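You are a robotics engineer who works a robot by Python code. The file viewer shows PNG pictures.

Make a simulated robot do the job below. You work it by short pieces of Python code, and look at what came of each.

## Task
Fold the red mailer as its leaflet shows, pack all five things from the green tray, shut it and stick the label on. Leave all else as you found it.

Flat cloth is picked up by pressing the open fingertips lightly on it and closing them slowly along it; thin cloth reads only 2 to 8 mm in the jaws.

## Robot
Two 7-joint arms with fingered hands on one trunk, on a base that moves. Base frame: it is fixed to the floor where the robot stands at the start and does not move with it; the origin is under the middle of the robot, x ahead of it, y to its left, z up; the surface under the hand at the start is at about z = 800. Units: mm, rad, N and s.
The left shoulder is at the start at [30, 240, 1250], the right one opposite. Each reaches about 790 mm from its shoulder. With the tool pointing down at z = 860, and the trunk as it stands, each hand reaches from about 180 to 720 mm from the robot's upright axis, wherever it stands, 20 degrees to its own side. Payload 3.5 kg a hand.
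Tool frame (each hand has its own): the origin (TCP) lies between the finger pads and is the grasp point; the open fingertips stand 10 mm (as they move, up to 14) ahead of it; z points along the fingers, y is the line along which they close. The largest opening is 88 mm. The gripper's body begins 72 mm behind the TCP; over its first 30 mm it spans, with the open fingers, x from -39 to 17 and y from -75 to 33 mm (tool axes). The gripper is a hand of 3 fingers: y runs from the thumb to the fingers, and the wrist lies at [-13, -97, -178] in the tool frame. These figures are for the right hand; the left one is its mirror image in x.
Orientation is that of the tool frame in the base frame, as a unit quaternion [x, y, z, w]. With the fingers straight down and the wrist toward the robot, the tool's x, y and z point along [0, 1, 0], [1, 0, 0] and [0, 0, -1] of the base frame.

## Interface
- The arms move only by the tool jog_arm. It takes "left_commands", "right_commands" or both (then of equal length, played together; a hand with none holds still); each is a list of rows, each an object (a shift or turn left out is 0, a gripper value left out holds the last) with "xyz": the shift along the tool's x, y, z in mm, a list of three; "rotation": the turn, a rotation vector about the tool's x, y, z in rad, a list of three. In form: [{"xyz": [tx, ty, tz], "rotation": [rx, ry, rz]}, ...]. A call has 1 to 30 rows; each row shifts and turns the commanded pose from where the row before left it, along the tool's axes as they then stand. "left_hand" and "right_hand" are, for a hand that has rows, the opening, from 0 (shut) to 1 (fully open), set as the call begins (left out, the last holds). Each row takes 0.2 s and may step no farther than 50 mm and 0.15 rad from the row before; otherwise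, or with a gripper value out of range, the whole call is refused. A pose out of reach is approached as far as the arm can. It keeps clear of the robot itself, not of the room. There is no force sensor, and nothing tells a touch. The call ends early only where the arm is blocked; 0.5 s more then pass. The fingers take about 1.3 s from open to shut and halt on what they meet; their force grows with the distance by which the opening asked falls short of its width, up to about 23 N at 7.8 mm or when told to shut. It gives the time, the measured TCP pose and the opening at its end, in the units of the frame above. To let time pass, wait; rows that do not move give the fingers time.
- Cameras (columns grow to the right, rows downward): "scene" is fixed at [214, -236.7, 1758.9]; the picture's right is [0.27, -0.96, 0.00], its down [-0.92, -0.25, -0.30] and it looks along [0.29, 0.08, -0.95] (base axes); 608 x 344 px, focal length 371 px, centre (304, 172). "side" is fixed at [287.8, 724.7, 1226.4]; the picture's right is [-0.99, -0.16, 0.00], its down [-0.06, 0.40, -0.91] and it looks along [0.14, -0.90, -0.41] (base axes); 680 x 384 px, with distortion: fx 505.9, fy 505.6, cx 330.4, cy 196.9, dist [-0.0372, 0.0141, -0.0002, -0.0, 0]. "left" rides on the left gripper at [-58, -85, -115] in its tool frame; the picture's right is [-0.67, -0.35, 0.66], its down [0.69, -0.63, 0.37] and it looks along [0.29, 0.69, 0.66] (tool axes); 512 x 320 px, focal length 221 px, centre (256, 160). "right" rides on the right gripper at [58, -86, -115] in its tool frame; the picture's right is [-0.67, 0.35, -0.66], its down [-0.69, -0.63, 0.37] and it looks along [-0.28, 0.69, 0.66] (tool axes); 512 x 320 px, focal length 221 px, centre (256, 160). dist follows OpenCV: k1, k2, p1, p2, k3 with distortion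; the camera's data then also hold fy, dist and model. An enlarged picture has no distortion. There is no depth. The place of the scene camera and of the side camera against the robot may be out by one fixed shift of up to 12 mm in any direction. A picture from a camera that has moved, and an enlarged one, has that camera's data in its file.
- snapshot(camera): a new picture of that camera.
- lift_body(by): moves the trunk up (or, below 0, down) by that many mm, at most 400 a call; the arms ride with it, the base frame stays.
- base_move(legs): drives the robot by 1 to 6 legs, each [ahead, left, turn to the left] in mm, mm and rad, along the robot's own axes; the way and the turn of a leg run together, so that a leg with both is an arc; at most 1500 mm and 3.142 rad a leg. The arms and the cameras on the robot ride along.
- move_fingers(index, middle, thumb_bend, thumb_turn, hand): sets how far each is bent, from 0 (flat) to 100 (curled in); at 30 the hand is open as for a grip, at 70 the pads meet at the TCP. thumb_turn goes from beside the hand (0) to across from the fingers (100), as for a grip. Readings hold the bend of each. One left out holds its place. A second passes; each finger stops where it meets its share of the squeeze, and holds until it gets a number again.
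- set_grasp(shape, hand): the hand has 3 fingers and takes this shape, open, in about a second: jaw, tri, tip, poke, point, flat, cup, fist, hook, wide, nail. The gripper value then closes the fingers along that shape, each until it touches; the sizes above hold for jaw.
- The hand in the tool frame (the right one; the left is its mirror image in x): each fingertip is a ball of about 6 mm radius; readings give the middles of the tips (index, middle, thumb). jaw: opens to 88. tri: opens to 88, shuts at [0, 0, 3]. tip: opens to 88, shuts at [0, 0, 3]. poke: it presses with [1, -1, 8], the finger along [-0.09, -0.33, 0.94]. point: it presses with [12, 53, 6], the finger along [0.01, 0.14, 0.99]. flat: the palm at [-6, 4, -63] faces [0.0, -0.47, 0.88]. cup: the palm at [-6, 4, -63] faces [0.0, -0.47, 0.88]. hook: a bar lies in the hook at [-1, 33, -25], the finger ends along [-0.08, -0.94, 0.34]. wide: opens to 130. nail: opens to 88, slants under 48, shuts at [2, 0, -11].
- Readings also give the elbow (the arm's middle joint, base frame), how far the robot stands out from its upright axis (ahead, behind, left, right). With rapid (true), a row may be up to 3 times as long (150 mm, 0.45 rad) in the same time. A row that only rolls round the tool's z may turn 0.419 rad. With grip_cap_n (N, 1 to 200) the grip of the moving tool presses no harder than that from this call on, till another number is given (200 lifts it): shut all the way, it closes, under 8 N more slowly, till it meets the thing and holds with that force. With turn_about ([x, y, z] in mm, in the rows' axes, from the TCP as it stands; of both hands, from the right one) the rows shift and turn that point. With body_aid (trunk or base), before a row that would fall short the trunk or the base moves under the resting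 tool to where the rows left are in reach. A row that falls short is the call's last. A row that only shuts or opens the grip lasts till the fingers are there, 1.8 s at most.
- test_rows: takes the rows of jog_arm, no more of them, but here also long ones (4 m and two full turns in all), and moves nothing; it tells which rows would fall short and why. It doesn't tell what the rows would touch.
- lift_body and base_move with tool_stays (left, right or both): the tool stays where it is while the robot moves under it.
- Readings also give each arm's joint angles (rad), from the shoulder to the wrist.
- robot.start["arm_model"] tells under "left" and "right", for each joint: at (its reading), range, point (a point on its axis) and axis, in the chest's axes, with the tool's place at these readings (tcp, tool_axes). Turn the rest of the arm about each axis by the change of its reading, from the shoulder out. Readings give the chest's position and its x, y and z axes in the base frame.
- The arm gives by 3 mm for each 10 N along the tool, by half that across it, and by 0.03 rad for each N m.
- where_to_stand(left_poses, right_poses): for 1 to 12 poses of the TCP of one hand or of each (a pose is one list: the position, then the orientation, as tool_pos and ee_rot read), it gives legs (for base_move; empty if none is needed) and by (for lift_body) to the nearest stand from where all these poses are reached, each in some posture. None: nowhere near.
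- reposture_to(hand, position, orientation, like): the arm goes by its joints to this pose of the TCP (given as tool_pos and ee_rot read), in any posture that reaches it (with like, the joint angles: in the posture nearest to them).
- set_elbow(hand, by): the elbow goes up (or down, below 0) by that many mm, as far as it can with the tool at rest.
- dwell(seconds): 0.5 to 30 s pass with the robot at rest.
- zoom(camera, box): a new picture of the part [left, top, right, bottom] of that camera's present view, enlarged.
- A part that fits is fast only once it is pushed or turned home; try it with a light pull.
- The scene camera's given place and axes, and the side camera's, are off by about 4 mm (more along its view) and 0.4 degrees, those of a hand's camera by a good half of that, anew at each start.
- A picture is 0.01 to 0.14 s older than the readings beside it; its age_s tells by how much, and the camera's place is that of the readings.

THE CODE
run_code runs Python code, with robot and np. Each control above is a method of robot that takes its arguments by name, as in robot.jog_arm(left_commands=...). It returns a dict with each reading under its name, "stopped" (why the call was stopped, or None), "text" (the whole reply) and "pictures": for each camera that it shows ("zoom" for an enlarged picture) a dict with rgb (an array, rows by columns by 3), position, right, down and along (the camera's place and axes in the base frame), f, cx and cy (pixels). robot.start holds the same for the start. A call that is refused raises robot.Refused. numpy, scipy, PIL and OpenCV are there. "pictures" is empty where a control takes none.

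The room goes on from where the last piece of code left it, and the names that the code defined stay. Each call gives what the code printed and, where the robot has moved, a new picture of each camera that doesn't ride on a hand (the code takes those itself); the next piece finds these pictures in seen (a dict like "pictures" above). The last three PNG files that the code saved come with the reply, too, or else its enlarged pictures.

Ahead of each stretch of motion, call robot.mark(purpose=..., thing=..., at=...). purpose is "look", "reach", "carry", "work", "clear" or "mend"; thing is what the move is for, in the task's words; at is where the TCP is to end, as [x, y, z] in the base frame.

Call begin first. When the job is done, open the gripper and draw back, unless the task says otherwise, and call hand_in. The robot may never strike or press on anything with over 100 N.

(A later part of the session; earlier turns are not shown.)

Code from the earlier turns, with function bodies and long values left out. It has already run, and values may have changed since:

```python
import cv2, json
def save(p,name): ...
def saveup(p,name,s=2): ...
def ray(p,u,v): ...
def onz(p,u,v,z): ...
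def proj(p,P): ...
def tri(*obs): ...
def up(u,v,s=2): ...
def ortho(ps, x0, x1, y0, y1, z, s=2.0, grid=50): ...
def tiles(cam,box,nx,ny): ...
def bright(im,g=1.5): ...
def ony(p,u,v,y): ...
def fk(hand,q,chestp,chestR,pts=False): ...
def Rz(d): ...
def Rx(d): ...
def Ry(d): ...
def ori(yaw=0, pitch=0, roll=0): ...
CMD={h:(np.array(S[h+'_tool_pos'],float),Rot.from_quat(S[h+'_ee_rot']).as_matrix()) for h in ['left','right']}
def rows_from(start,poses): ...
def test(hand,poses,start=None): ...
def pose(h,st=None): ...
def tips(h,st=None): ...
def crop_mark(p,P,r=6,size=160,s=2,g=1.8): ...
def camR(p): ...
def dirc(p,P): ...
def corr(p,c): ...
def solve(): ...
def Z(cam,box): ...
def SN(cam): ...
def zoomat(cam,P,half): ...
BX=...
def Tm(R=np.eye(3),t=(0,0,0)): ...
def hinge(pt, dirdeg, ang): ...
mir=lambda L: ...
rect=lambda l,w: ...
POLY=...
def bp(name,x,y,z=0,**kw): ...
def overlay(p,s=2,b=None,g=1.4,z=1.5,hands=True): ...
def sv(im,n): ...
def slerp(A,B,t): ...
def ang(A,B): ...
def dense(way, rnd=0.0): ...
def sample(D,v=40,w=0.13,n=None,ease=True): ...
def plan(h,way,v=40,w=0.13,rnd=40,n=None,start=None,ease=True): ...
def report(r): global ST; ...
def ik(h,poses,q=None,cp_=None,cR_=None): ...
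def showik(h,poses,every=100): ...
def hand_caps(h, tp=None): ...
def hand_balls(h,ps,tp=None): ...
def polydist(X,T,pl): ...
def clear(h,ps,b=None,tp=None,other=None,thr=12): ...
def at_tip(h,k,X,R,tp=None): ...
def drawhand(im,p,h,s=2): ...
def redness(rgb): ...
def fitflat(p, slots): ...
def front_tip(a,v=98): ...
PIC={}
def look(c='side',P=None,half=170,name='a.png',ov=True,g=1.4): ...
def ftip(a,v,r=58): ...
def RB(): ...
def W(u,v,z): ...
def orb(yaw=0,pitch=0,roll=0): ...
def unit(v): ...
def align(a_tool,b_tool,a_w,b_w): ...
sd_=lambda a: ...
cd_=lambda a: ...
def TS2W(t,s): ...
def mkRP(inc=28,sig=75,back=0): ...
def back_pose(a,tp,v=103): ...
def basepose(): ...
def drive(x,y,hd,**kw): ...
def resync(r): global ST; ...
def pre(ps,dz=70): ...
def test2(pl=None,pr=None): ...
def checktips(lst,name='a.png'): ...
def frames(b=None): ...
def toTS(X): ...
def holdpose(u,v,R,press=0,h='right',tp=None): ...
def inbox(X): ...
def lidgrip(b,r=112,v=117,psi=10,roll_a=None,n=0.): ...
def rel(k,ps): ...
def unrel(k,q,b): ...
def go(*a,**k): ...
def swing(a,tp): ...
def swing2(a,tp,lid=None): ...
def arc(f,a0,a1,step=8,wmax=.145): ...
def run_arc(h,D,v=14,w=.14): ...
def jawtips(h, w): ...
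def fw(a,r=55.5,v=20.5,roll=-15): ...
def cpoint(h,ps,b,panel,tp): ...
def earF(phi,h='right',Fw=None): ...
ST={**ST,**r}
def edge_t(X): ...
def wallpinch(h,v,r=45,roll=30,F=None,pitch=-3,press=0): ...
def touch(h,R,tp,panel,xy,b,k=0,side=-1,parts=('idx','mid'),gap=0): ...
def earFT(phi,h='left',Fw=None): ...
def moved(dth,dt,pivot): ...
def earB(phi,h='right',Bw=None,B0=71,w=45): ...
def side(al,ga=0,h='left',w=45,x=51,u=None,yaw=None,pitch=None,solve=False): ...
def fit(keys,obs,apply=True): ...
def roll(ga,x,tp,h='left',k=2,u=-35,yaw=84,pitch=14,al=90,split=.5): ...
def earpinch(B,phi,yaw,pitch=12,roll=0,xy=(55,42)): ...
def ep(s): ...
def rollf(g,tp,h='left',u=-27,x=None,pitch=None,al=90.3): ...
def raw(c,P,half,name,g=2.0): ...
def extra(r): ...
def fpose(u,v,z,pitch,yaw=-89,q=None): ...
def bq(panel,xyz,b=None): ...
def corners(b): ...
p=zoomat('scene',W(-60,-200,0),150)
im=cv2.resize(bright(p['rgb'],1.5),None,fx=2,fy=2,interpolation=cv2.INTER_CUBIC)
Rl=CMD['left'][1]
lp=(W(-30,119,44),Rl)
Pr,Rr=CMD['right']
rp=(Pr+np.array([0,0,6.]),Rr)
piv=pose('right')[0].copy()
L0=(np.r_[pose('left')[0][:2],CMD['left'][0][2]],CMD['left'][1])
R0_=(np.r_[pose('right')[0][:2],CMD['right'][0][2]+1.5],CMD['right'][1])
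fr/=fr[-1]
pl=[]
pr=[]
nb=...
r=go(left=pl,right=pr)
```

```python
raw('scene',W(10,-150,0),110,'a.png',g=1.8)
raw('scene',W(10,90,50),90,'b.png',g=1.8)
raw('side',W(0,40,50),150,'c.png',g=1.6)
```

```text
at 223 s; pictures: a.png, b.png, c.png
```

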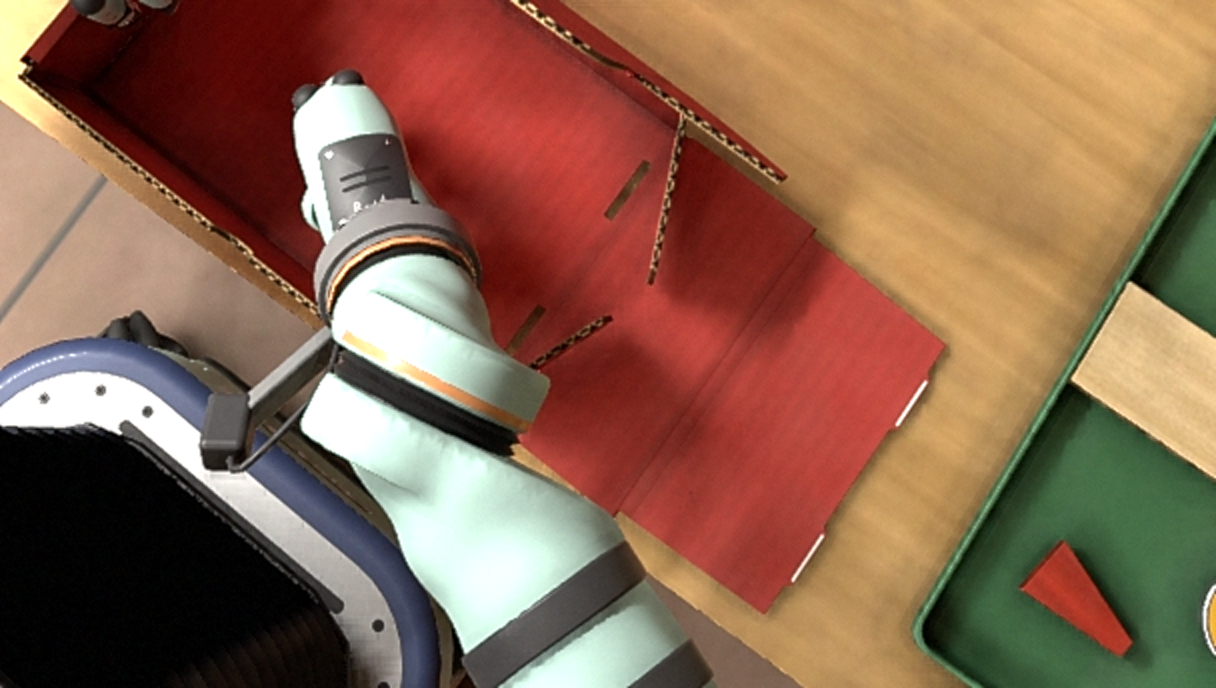

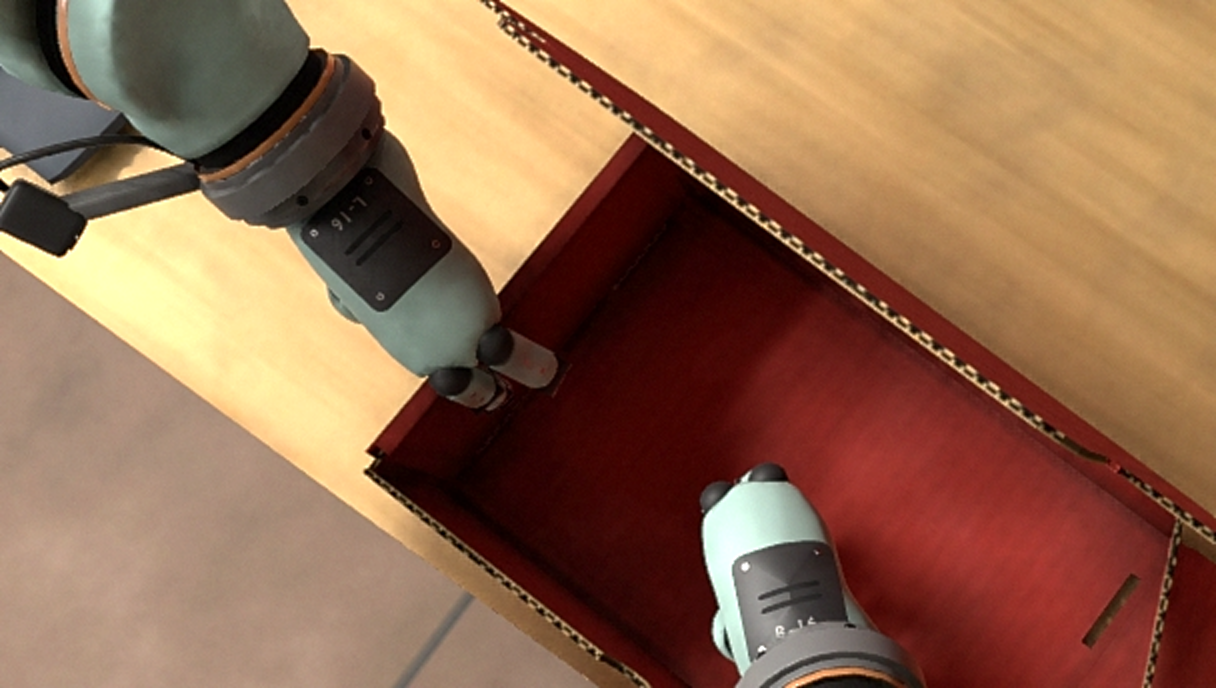

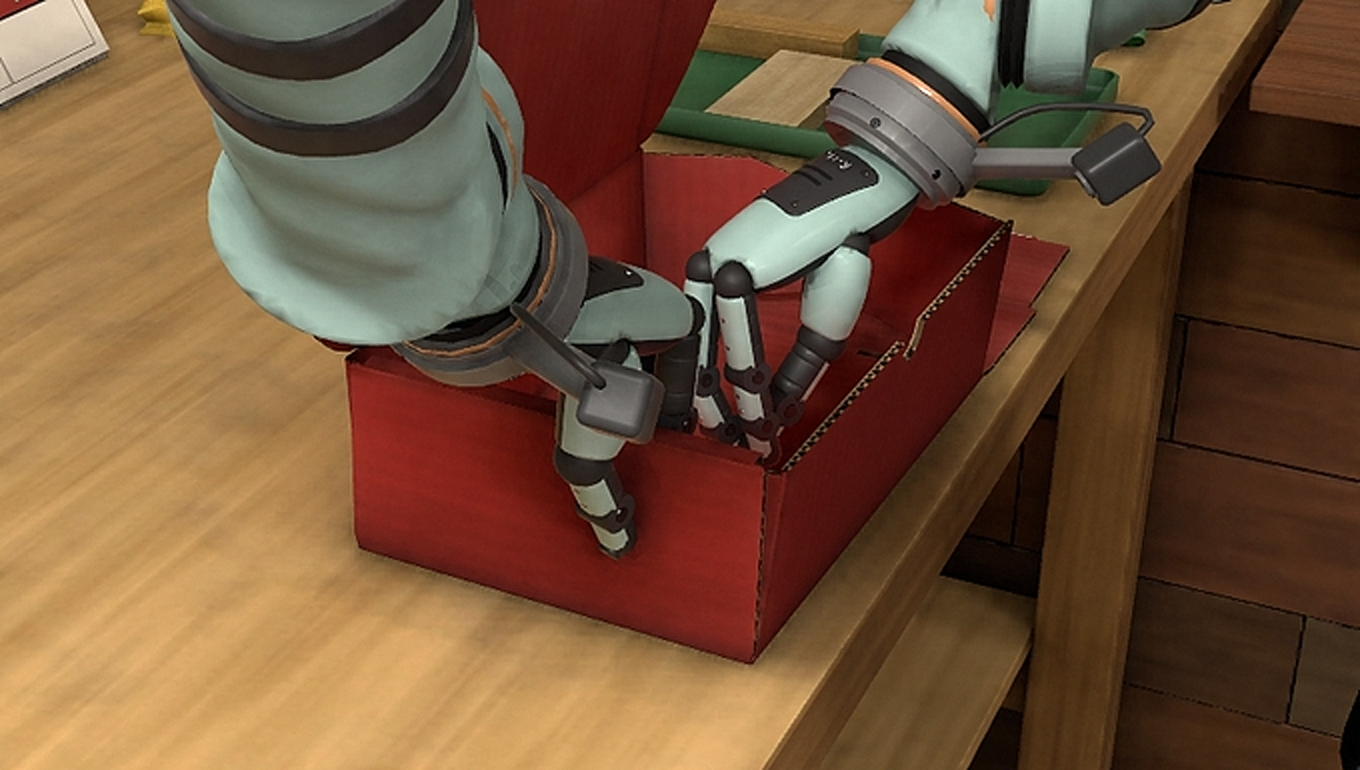

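```python
obs=[('a','iR',(71,70.5),(945,346)),('a','iR',(71,-70.5),(765,613)),('a','oR',(74,77.5),(816,231)),('a','oR',(74,-77.5),(613,516)),
('a','base',(40.7+17,-117),(646,163)),('a','base',(40.7-17,-117),(610,218)),('a','eBR',(72,54,0),(653,270)),('a','eFR',(72,-54,0),(610,318)),
('b','F',(73,-120.3,0),(368,471)),('b','oL',(74,77.5,-1.5),(366,450)),
('c','F',(73,120.3,0),(1010,223)),('c','oL',(74,-77.5,-1.5),(347,363)),('c','oL',(0,-77.5,-1.5),(358,546)),('c','oL',(0,77.5,-1.5),(752,662)),('c','B',(73,-120.3,0),(643,152))]
fit(['x','y','th','F','B','eBR','eFR'],obs)
print(corners({}),np.degrees(BX['th']))
p=PIC['a']
for uv in((700,622),(790,686),(525,465),(120,190)): print(round(float(edge_t(onz(p,*up(*uv),800))),1),end=' ')
print()
print(np.round(inbox(pose('left')[0]),1),np.round(inbox(pose('right')[0]),1))
for yaw,pitch,rl in((47,9,8),(70,9,0),(80,5,-10),(85,5,-15)):
    R=orb(yaw,pitch,rl)
    for u in np.arange(-20,-80,-.5):
        X,r_,N=hand_balls('right',(W(u,-35,20),R));d=polydist(X,frames()['F'],POLY['F'])-r_
        if d.min()<=0: print(yaw,pitch,rl,u,N[np.argmin(d)],np.round(inbox(X[np.argmin(d)]),0),clear('right',(W(u,-35,20),R)));break
```

```text
{'x': 322.4, 'y': -65.2, 'th': -0.3661, 'F': 85.2, 'B': 86.2, 'eBR': 65.3, 'eFR': 69.2} res mm [0.6 0.5 0.8 0.3 2.7 1.7 0.4 2.6 0.7 0.8 1.1 2.2 0.3 0.5 1.1]
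{'flap': 15.0, 'FR': 16.3, 'FL': 28.2, 'scoop': 28.5} -20.975522661755868
-3.5 -3.3 7.6 2.7 
[-30.1 116.7  42.9] [-26.8   0.   13.3]
47 9 8 -51.0 th1 [-69. -61.  76.] base:mid3 7.5; F:th1 -0.1; table:mid3 10.5
70 9 0 -55.0 th1 [-69. -64.  76.] base:mid3 8.4; F:th1 -0.2; table:mid3 11.4
80 5 -10 -51.0 th1 [-70. -60.  76.] base:idx3 8.7; F:th1 -0.5; table:idx3 11.7
85 5 -15 -47.0 th1 [-70. -62.  79.] base:idx3 8.3; F:th1 -0.1; table:idx3 11.3
at 223 s; pictures: none, as the robot has not moved
```

```python
for yaw,pitch,rl in((50,0,15),(55,0,22),(55,-5,20),(60,0,25),(49,-8,15)):
    R=orb(yaw,pitch,rl)
    for u in np.arange(-20,-80,-.5):
        X,r_,N=hand_balls('right',(W(u,-35,19),R));d=polydist(X,frames()['F'],POLY['F'])-r_
        if d.min()<=0:
            print(yaw,pitch,rl,u,N[np.argmin(d)],np.round(inbox(X[np.argmin(d)]),0),'th1 gap',round(d[N=='th1'].min(),1),clear('right',(W(u,-35,19),R),thr=25));break
```

```text
50 0 15 -63.5 th1 [-68. -55.  62.] th1 gap -0.3 base:mid3 5.6; F:th1 -0.3; table:mid3 8.6
55 0 22 -65.5 idx3 [-71. -34.  20.] th1 gap 3.6 base:mid3 4.9; F:idx3 -0.4; eFR:ring 24.5; table:mid3 7.9
55 -5 20 -65.5 idx3 [-71. -34.  20.] th1 gap 4.7 base:mid3 5.0; F:idx3 -0.3; table:mid3 8.0
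60 0 25 -65.5 idx3 [-71. -34.  20.] th1 gap 7.4 base:mid3 4.6; F:idx3 -0.4; eFR:ring 21.8; table:mid3 7.6
49 -8 15 -65.5 idx3 [-71. -33.  19.] th1 gap 1.6 base:mid3 5.5; F:idx3 -0.2; table:mid3 8.5
at 223 s; pictures: none, as the robot has not moved
```

```python
R=orb(55,-3,21)
e_u=RB()@np.array([1.,0,0])
way=[(W(-32,-4,20),slerp(CMD['right'][1],R,.15)),(W(-61,-34,19),R)]
pr=plan('right',way,v=16,w=.08,rnd=10)
pr2=plan('right',[(W(-65.5-14.7,-33,19),Rz(-6)@R)],v=5,start=pr[-1])
Lc=CMD['left'];pl=[Lc]*len(pr)+plan('left',[(Lc[0]+e_u*5,Lc[1])],n=len(pr2))
print(test2(pl,pr+pr2))
robot.mark(purpose='work',thing='mailer (turn it so the right flap overhangs)',at=np.round(pr2[-1][0],0).tolist())
r=go(left=pl,right=pr+pr2);extra(r)
raw('scene',W(-10,-120,0),130,'a.png',g=1.8)
raw('side',W(0,40,50),150,'c.png',g=1.6)
```

```text
every row is in reach
left pos [342.   53.2 844.9] err [ 1.9 -0.3  0.9] rot [-0.002, 0.003, 0.003] w 2.3 bend [70.0, 70.0, 63.0, 100.0] elbow [364.2, 355.2, 1213.2]
right pos [231.9 -69.4 818.8] err [-3.8 -2.1 -0.2] rot [0.001, 0.003, 0.003] w 0.1 bend [72.0, 72.0, 75.0, 100.0] elbow [-2.0, -379.4, 1049.2]
t 226.3 chest [-72.3, 108.6, 1180.1]
[]
at 226 s; pictures: scene, side, a.png, c.png
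```

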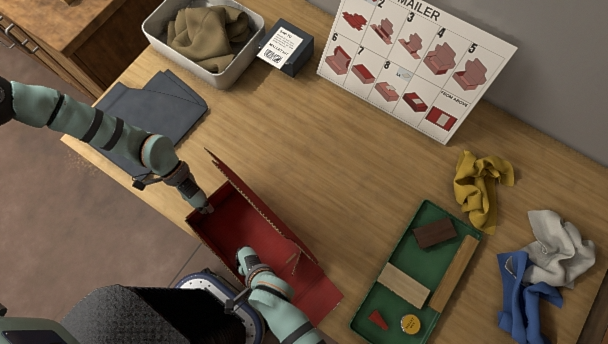

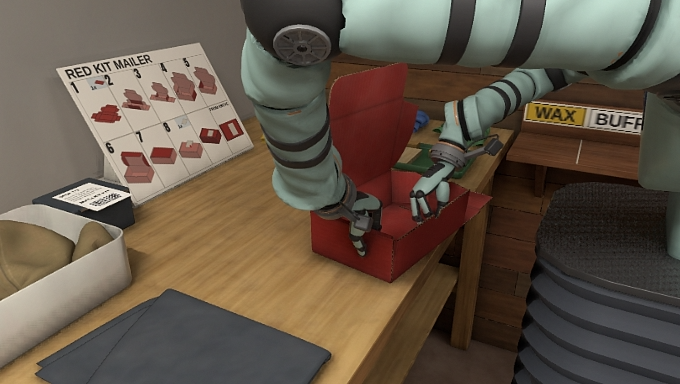

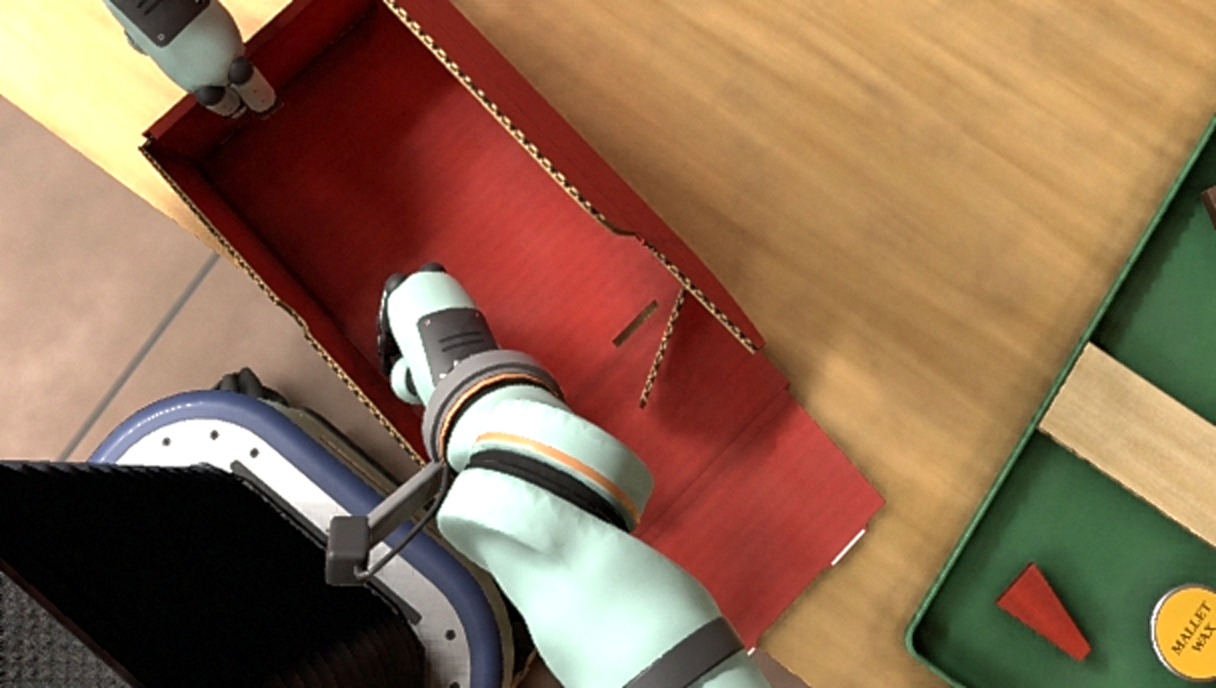

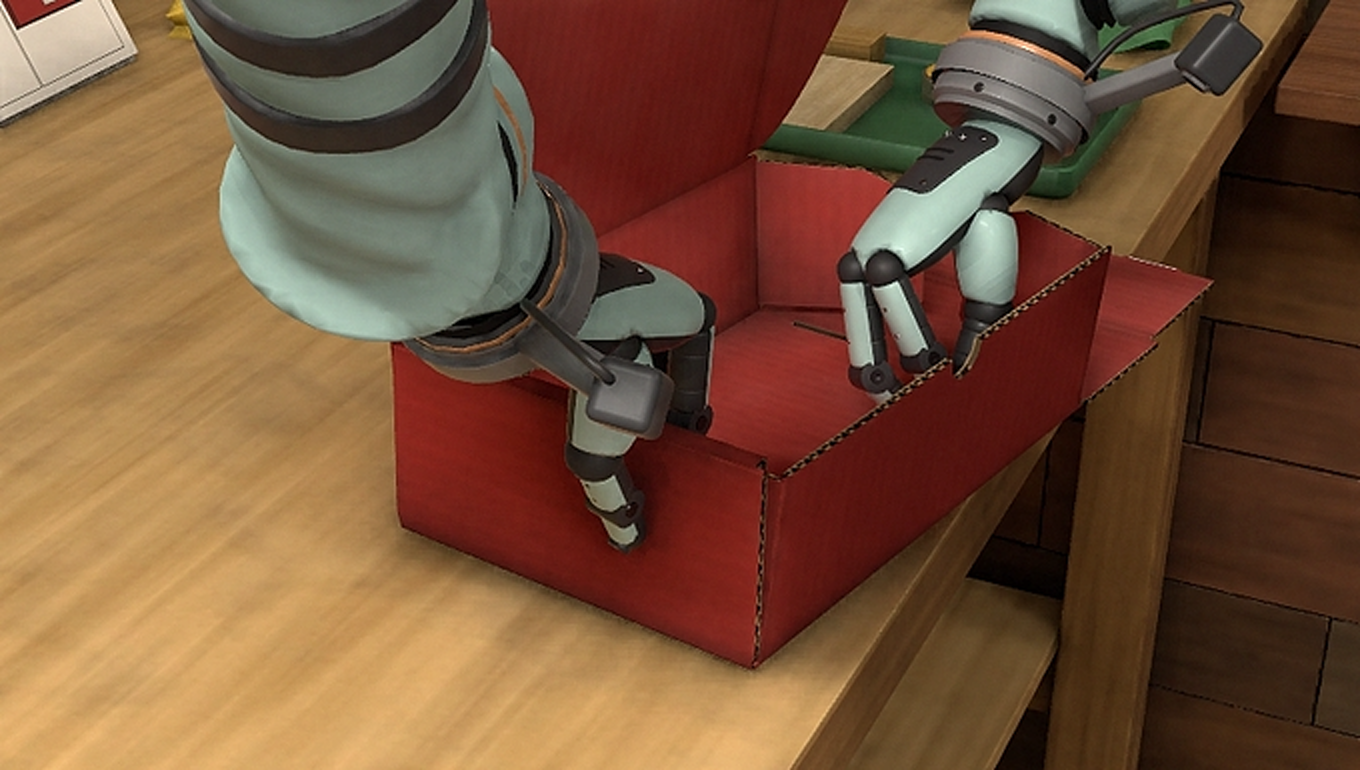

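```python
obs=[('a','iR',(71,70.5),(886,502)),('a','oR',(74,77.5),(790,385)),('a','eBR',(72,54,0),(644,399)),
('a','F',(73,-120.3,0),(141,149)),('a','oL',(74,77.5,-1.5),(143,136)),
('c','F',(73,120.3,0),(1108,248)),('c','oL',(0,-77.5,-1.5),(401,526)),('c','oL',(0,77.5,-1.5),(754,668)),('c','B',(73,-120.3,0),(753,157)),('c','iR',(71,-70.5),(1213,282)),('c','oR',(74,-77.5),(1159,343))]
fit(['x','y','th','F','B','eBR'],obs)
print(corners({}),np.degrees(BX['th']))
print(np.round(inbox(pose('left')[0]),1),np.round(inbox(pose('right')[0]),1))
look('side',W(0,0,120),260,name='b.png')
look('scene',W(0,-40,30),170,name='d.png')
```

```text
{'x': 307.2, 'y': -62.5, 'th': -0.5255, 'F': 85.5, 'B': 84.4, 'eBR': 65.6} res mm [0.8 0.1 0.  0.3 0.3 0.3 0.4 1.3 0.6 0.7 1.2]
{'flap': -42.1, 'FR': -16.8, 'FL': 33.8, 'scoop': -25.8} -30.10681024449105
[-27.9 117.6  44.9] [-61.7 -43.7  18.8]
at 226 s; pictures: b.png, d.png
```

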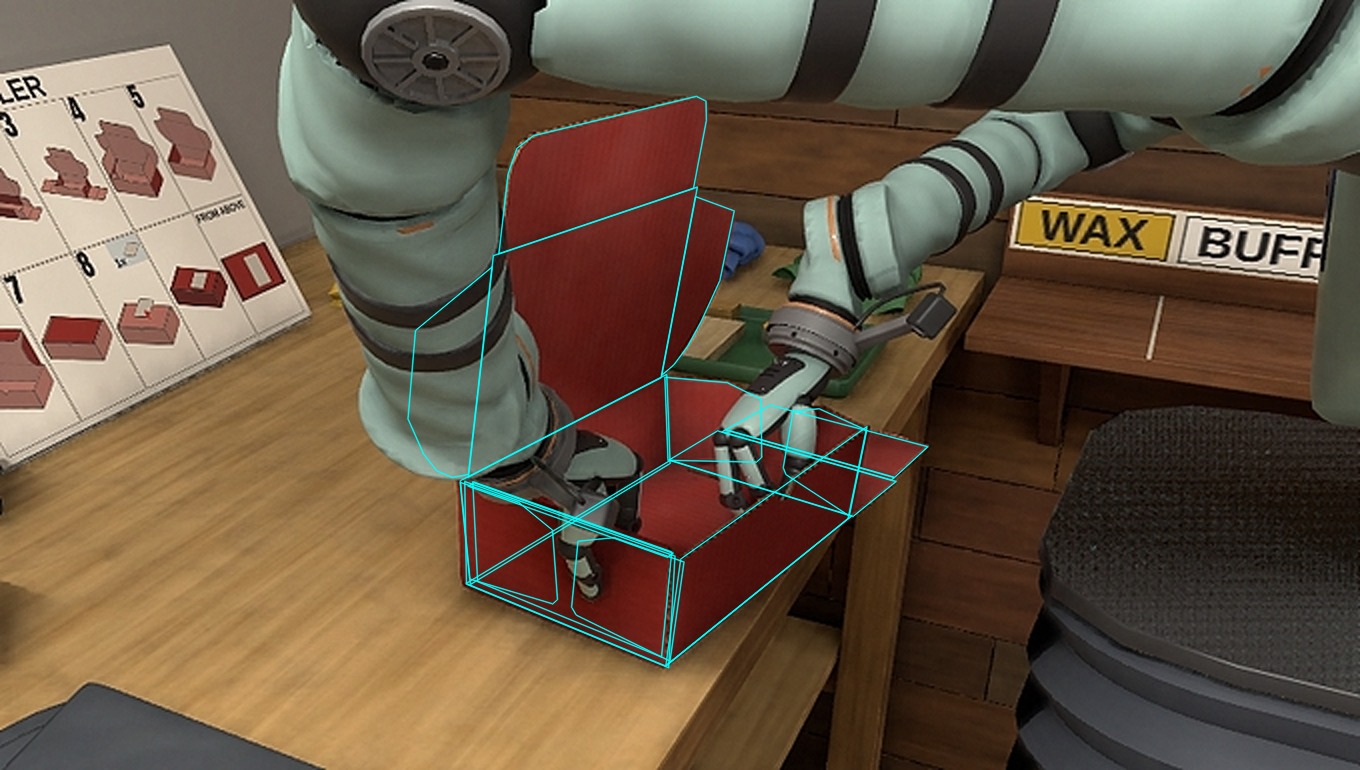

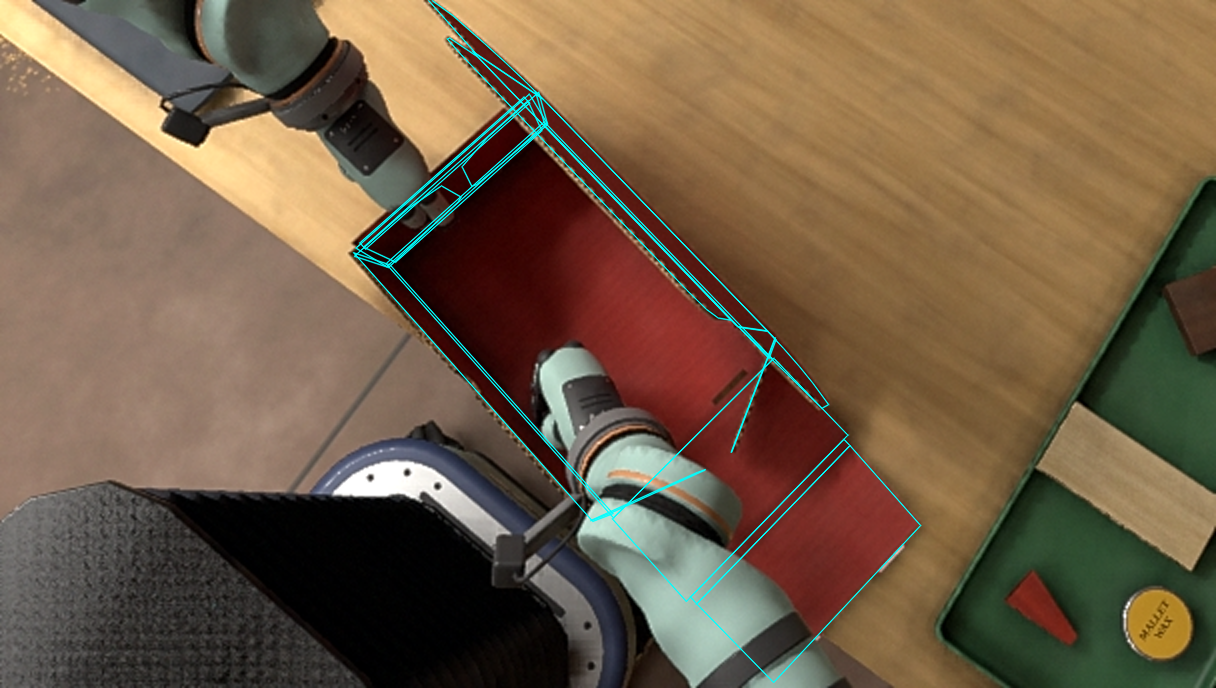

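```python
def along_digit(h,tp,pref,dist):
    C=[c for c in hand_caps(h,tp) if c[3].startswith(pref)][::-1];acc=0
    for a,b,r_,nm in C:
        L=np.linalg.norm(b-a)
        if acc+L>=dist: return b+(a-b)*(dist-acc)/L,r_
        acc+=L
WE=58
tpE=jawtips('left',WE)
cm,rm=along_digit('left',tpE,'mid',13);ct,rt=along_digit('left',tpE,'th',13)
cm=cm+[rm,0,0];ct=ct+[rt,0,0];print(cm,ct)
def earhold(v,z,lean=48,u=0):
    y=(cm-ct)/np.linalg.norm(cm-ct);zz=np.array([0,0,1.])-y*y[2];zz/=np.linalg.norm(zz);x=np.cross(y,zz)
    Q=np.stack([x,y,zz],1)             # helper frame in tool axes
    R=orb(0,0,-lean)@Q.T
    return (W(u,v,z)-R@((cm+ct)/2),R)
bE=dict(eBR=100,eFR=100,F=91,B=91)
for v,z,b in((-150,80,{}),(-141,71,{}),(-113,68.5,bE)):
    ps=earhold(v,z);print(v,z,np.round(inbox(ps[0]),0),clear('left',ps,b,tpE,thr=25))
tp45=jawtips('right',45)
Rs=orb(52,50,0)
def flaphold(press=0,back=0):
    Xt=bp('iR',51,-47,0);P=Xt-Rs@tp45[2];low=(tp45[:2]@Rs.T)[:,2].min();P[2]=803+6-low-press
    hd=Rs@np.array([0,1.,0]);hd[2]=0;hd/=np.linalg.norm(hd)
    return (P-hd*back,Rs)
ps=flaphold();T_=ps[0]+tp45@Rs.T
print([np.round(inbox(t),0).tolist() for t in T_],[round(float(edge_t(t)),1) for t in T_],clear('right',ps,{},tp45,thr=25))
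ps=flaphold(-9,45);T_=ps[0]+tp45@Rs.T
print([np.round(inbox(t),0).tolist() for t in T_],clear('right',ps,{},tp45,thr=25))
```

```text
[16.3 41.8 -6.5] [  5.6 -37.5  -9.3]
-150 80 [  -3. -163.   83.] eBR:mid2 10.6; eFR:th2 13.4
-141 71 [  -3. -154.   74.] eBR:mid2 -1.9; eFR:th2 1.5
-113 68.5 [  -3. -126.   71.] F:th2 23.6; lid:mid1 18.0; flR:mid2 22.4; eBR:mid3 -1.8; eFR:th3 -2.2
[[-28.0, -221.0, 9.0], [-17.0, -229.0, 9.0], [-47.0, -254.0, -34.0]] [10.1, 19.7, -15.0] oR:idx3 19.2; sR:idx3 13.4; iR:th1 -0.5; table:idx3 2.8
[[-56.0, -257.0, 18.0], [-44.0, -265.0, 18.0], [-75.0, -289.0, -25.0]] iR:idx3 8.8
at 226 s; pictures: none, as the robot has not moved
```

```python
tpS=jawtips('right',52);Rs=orb(52,47,0)
def flaphold(press=0,back=0):
    P=W(-22.5,-225,0)-Rs@tpS[:2].mean(0);low=(tpS[:2]@Rs.T)[:,2].min();P[2]=803+6-low-press
    hd=Rs@np.array([0,1.,0]);hd[2]=0;hd/=np.linalg.norm(hd)
    return (P-hd*back,Rs)
ps=flaphold();T_=ps[0]+tpS@Rs.T
print([np.round(inbox(t),0).tolist() for t in T_],[round(float(edge_t(t)),1) for t in T_],clear('right',ps,{},tpS,thr=25))
Rc=CMD['right'][1]
wr=[(W(-48,-50,60),Rc),(W(-45,-70,118),slerp(Rc,Rs,.12)),(W(-52,-185,122),slerp(Rc,Rs,.55)),(flaphold(-45,50)[0],Rs),flaphold(-10,46),flaphold(-9,3),flaphold(0)]
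pr=plan('right',wr,v=42,w=.13,rnd=22)
Lc=CMD['left'];Re=earhold(0,0)[1]
wl=[(W(-28,118,100),Lc[1]),(W(-22,60,125),slerp(Lc[1],Re,.45)),(earhold(-95,112)[0],Re)]
pl=plan('left',wl,v=30,w=.12,rnd=30,n=len(pr)-2);pl=[Lc]*2+pl
print(len(pl),len(pr))
def chk(pl,pr,tl=None,tr=None,b=None,thr=10,step=1):
    n=max(len(pl or []),len(pr or []))
    for i in range(0,n,step):
        a=pl[min(i,len(pl)-1)] if pl else pose('left');c=pr[min(i,len(pr)-1)] if pr else pose('right')
        bb=b[min(i,len(b)-1)] if isinstance(b,list) else b
        s1=clear('left',a,bb,tl,other=('right',c,tr),thr=thr) if pl else '';s2=clear('right',c,bb,tr,other=None if pl else ('left',a,tl),thr=thr) if pr else ''
        if s1 or s2: print(i,'L',s1,'| R',s2)
chk(pl,pr,tpE,tpS)
print(test2(pl,pr))
```

```text
[[-28.0, -221.0, 9.0], [-17.0, -229.0, 9.0], [-51.0, -259.0, -37.0]] [10.1, 19.7, -20.3] oR:idx3 18.8; sR:idx3 13.0; iR:idx3 -0.2; table:idx3 2.8
17 12
0 L  | R F:th3 0.2
1 L  | R F:th3 9.1
10 L  | R iR:idx3 8.4
11 L  | R iR:idx3 -0.2; table:idx3 2.8
12 L  | R iR:idx3 -0.2; table:idx3 2.8
13 L  | R iR:idx3 -0.2; table:idx3 2.8
14 L  | R iR:idx3 -0.2; table:idx3 2.8
15 L  | R iR:idx3 -0.2; table:idx3 2.8
16 L  | R iR:idx3 -0.2; table:idx3 2.8
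every row is in reach
at 226 s; pictures: scene, side
```

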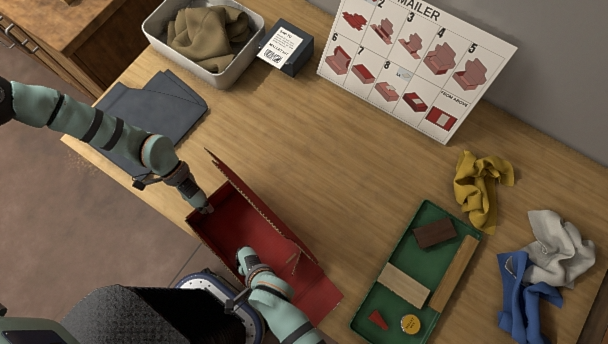

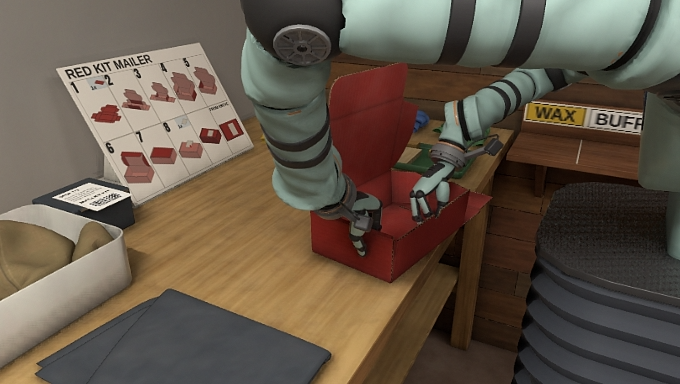

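```python
wr=[(W(-40,-48,50),Rc),(W(-42,-70,118),slerp(Rc,Rs,.12)),(W(-54,-185,122),slerp(Rc,Rs,.55)),(flaphold(-50,54)[0],Rs),flaphold(-13,50)]
pr=plan('right',wr,v=38,w=.13,rnd=22)
pr+=plan('right',[flaphold(-10,4),flaphold(4)],v=15,rnd=6,start=pr[-1])
pl=[Lc]*2+plan('left',wl,v=30,w=.12,rnd=30,n=len(pr)-2)
print(len(pl),len(pr));chk(pl,pr,tpE,tpS,thr=7)
robot.mark(purpose='reach',thing='right flap and right ears of the mailer',at=np.round(pr[-1][0],0).tolist())
r=go(left=pl,right=pr,lh=WE/88,rh=52/88);extra(r)
print([np.round(inbox(t),1).tolist() for t in tips('right')]);print([np.round(inbox(t),1).tolist() for t in tips('left')], ST['left_fingertips'])
look('scene',W(0,-110,30),130,name='a.png',g=1.7)
look('left',None,None,name='b.png',g=1.7)
look('right',None,None,name='c.png',g=1.5)
```

```text
17 17
0 L  | R F:th3 4.3
15 L  | R iR:idx3 1.5; table:idx3 4.5
16 L  | R iR:idx3 -4.2; table:idx3 -1.2
left pos [ 250.6 -154.7  914.3] err [ 0.5 -0.4 -0.2] rot [-0.002, -0.005, -0.002] w 58.0 bend [44.0, 44.0, 44.0, 99.0] elbow [313.0, 302.3, 1013.7]
right pos [ 148.1 -253.4  785.4] err [-2.7 -0.   0.4] rot [-0.003, -0.002, -0.0] w 53.7 bend [45.0, 46.0, 46.0, 99.0] elbow [-255.3, -350.6, 1015.7]
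t 230.9 chest [-75.3, 109.4, 1180.1]
[]
[[-30.5, -222.0, 6.3], [-20.2, -230.9, 7.3], [-55.0, -260.9, -40.0]]
[[31.3, -115.7, 120.0], [32.3, -106.9, 109.8], [-38.3, -107.5, 107.9]] [[-4.5, 34.9, 3.1], [8.9, 34.0, 3.4], [0.2, -36.1, 2.5]]
at 231 s; pictures: scene, side, a.png, b.png, c.png
```

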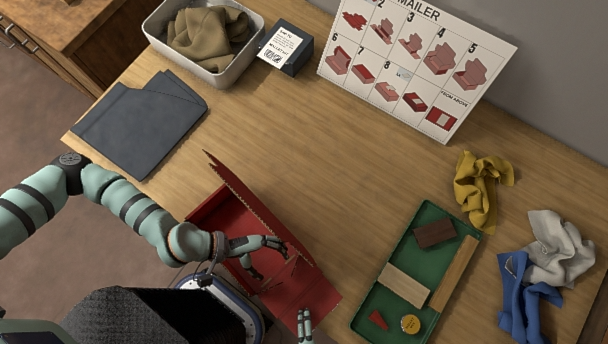

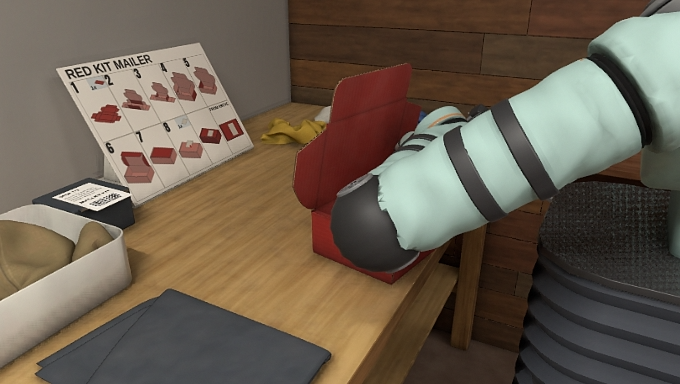

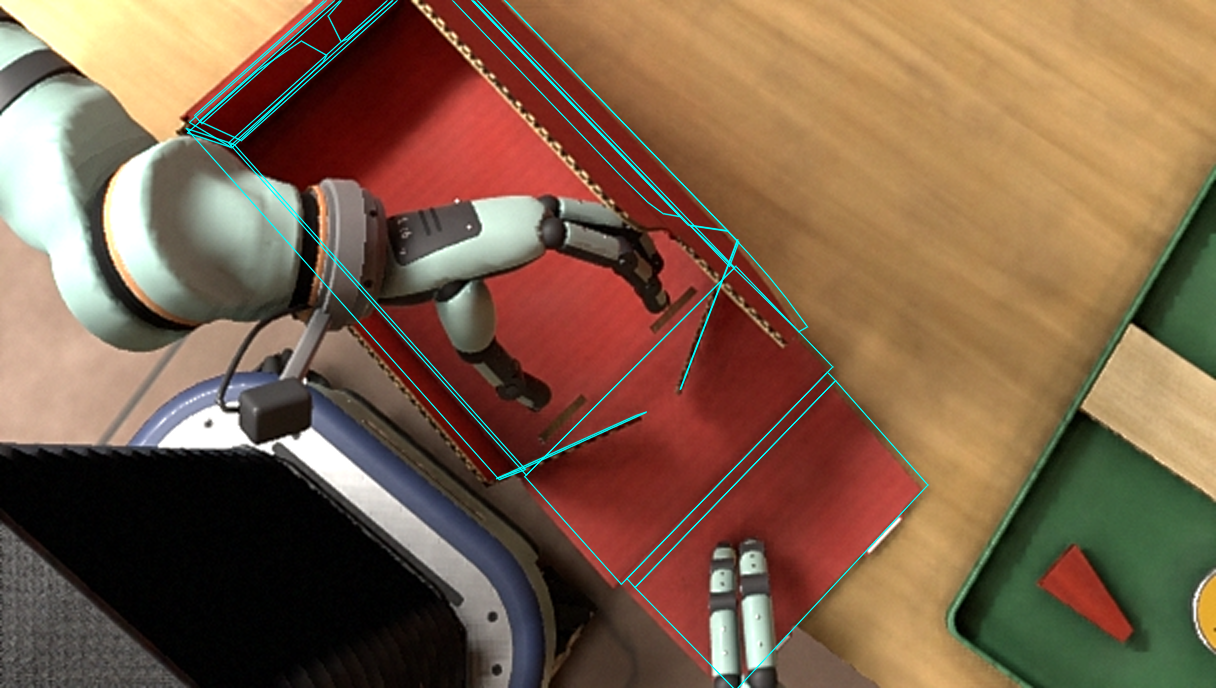

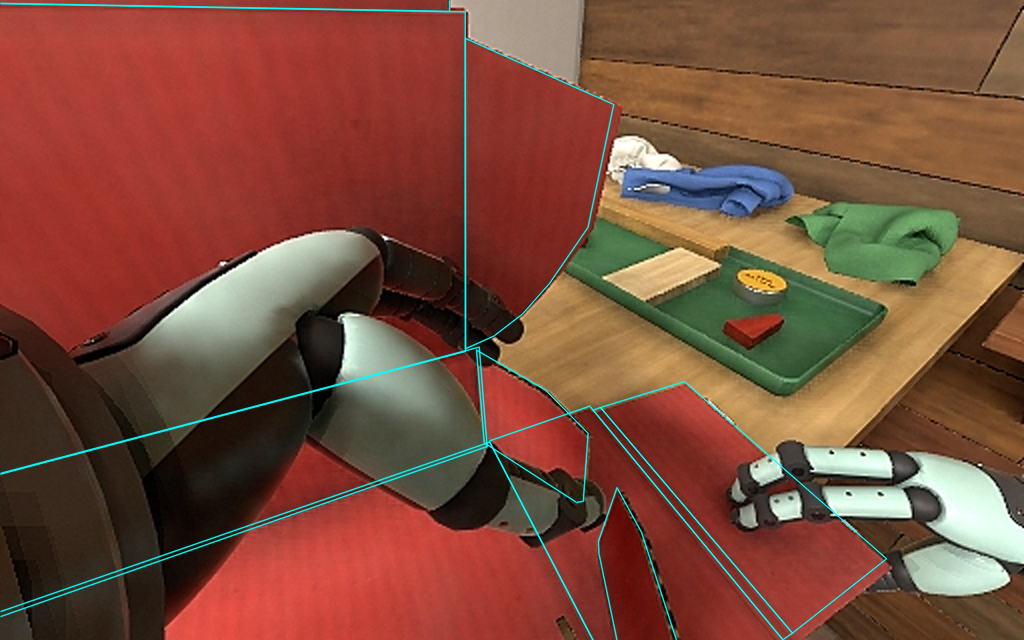

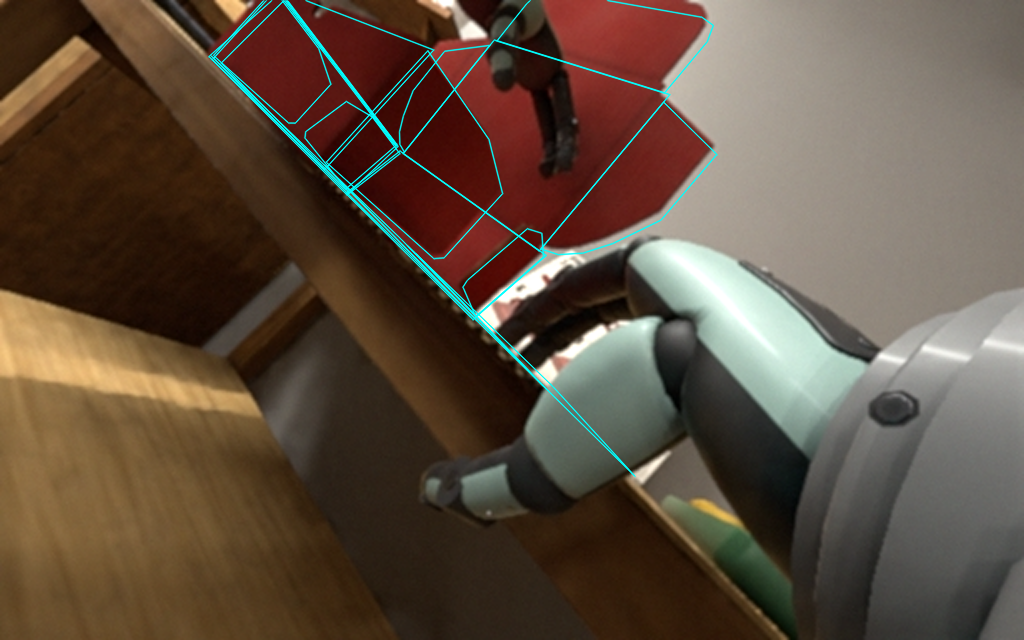

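```python
raw('left',W(0,-235,3),85,'a.png',g=1.6)
raw('right',W(-40,-235,3),55,'b.png',g=2.0)
look('side',W(40,60,120),170,name='c.png')
```

```text
at 231 s; pictures: a.png, b.png, c.png
```

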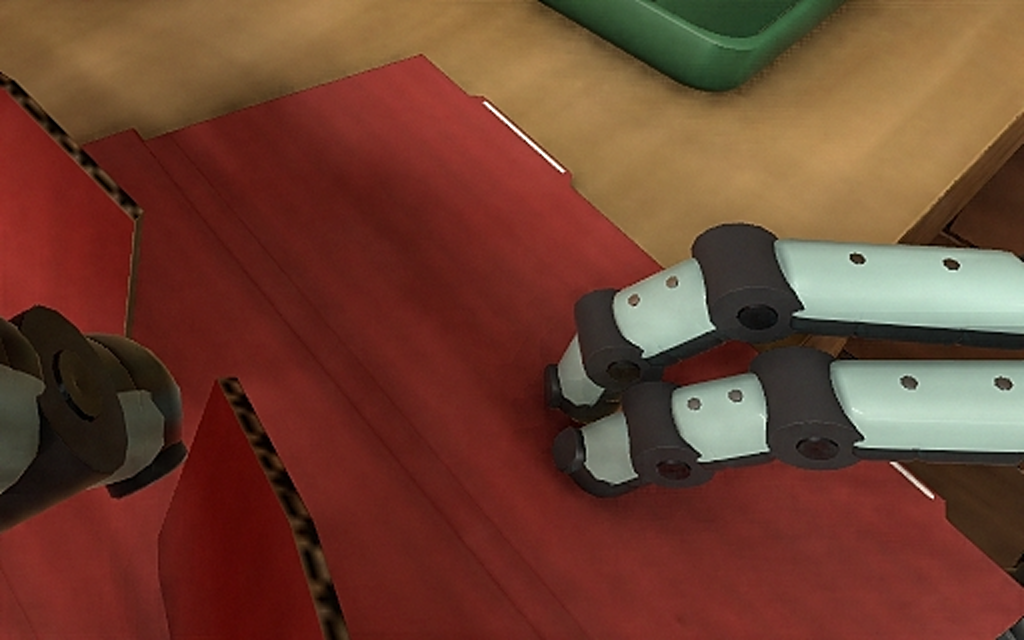

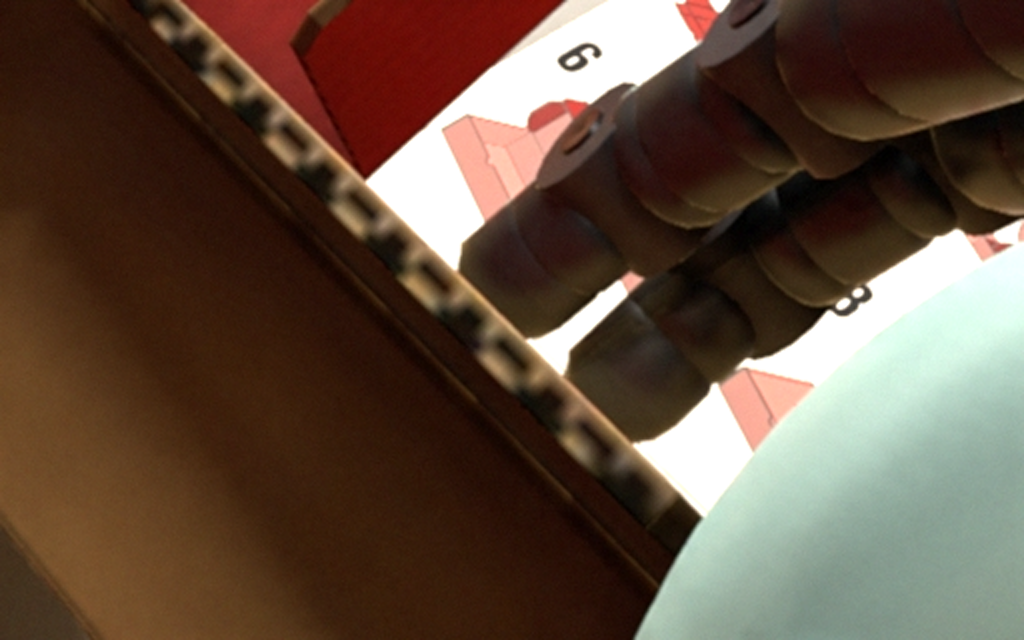

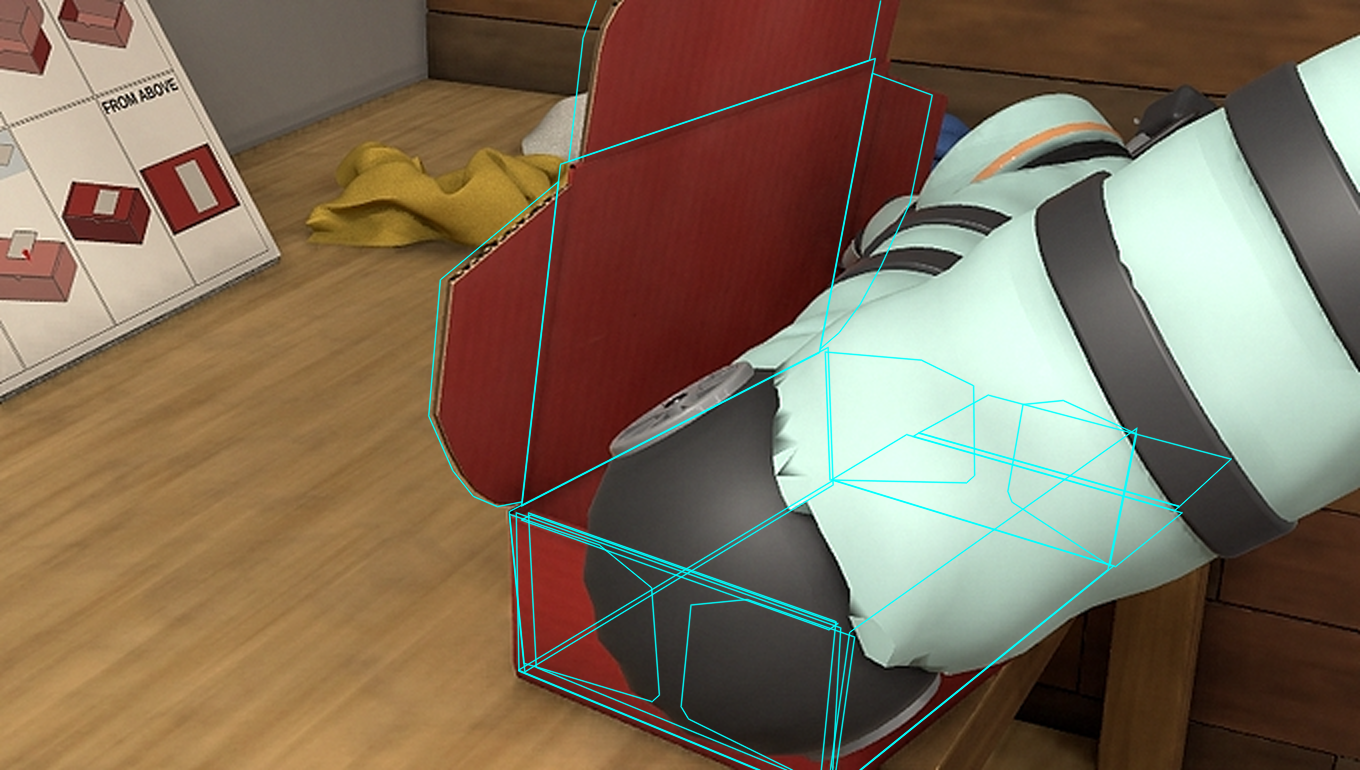

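```python
d=RB()@np.array([-2,0.5,0]);BX['x']+=d[0];BX['y']+=d[1];BX['B']=86
pr=plan('right',[(CMD['right'][0]+[0,0,-4.],CMD['right'][1])],v=2)
pl=plan('left',[earhold(-152,98),earhold(-154,77)],v=22,rnd=20)
pl+=plan('left',[earhold(-141,72),earhold(-113,70)],v=9,rnd=5,start=pl[-1])
chk(pl,pr,tpE,None,thr=8)
robot.mark(purpose='work',thing='right ears of the mailer (hold them in)',at=np.round(pl[-1][0],0).tolist())
r=go(left=pl,right=pr);extra(r)
print([np.round(inbox(t),1).tolist() for t in tips('right')]);print([np.round(inbox(t),1).tolist() for t in tips('left')])
raw('scene',W(0,-120,40),80,'a.png',g=1.8)
raw('left',W(0,-120,40),85,'b.png',g=1.8)
raw('right',W(0,-120,40),85,'c.png',g=2.2)
```

```text
0 L  | R iR:idx3 -4.1; table:idx3 -1.1
1 L  | R iR:idx3 -5.4; table:idx3 -2.4
2 L  | R iR:idx3 -6.8; table:idx3 -3.8
3 L  | R iR:idx3 -7.3; table:idx3 -4.3
4 L  | R iR:idx3 -7.3; table:idx3 -4.3
5 L eBR:mid2 7.3 | R iR:idx3 -7.3; table:idx3 -4.3
6 L eBR:mid2 0.7; eFR:th2 3.0 | R iR:idx3 -7.3; table:idx3 -4.3
7 L eBR:mid3 -4.6; eFR:th3 -3.5 | R iR:idx3 -7.3; table:idx3 -4.3
8 L eBR:mid3 -3.2; eFR:th3 -6.8 | R iR:idx3 -7.3; table:idx3 -4.3
9 L eBR:idx3 3.2; eFR:th3 -1.4 | R iR:idx3 -7.3; table:idx3 -4.3
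10 L eBR:idx3 4.1; eFR:th3 1.7 | R iR:idx3 -7.3; table:idx3 -4.3
left pos [ 239.8 -169.   873.5] err [ 0.2 -0.6  1. ] rot [-0.001, -0.005, -0.006] w 58.5 bend [44.0, 44.0, 44.0, 99.0] elbow [295.5, 288.2, 988.5]
right pos [ 148.2 -253.5  785. ] err [-2.6 -0.1  4. ] rot [-0.0, -0.012, -0.001] w 52.8 bend [46.0, 46.0, 46.0, 99.0] elbow [-253.4, -348.7, 1015.2]
t 233.6 chest [-75.6, 108.6, 1178.7]
[]
[[-29.2, -224.0, 6.7], [-18.2, -231.6, 7.1], [-52.7, -261.2, -40.6]]
[[31.1, -134.2, 79.2], [32.2, -125.4, 69.0], [-39.2, -127.7, 67.7]]
at 234 s; pictures: scene, side, a.png, b.png, c.png
```

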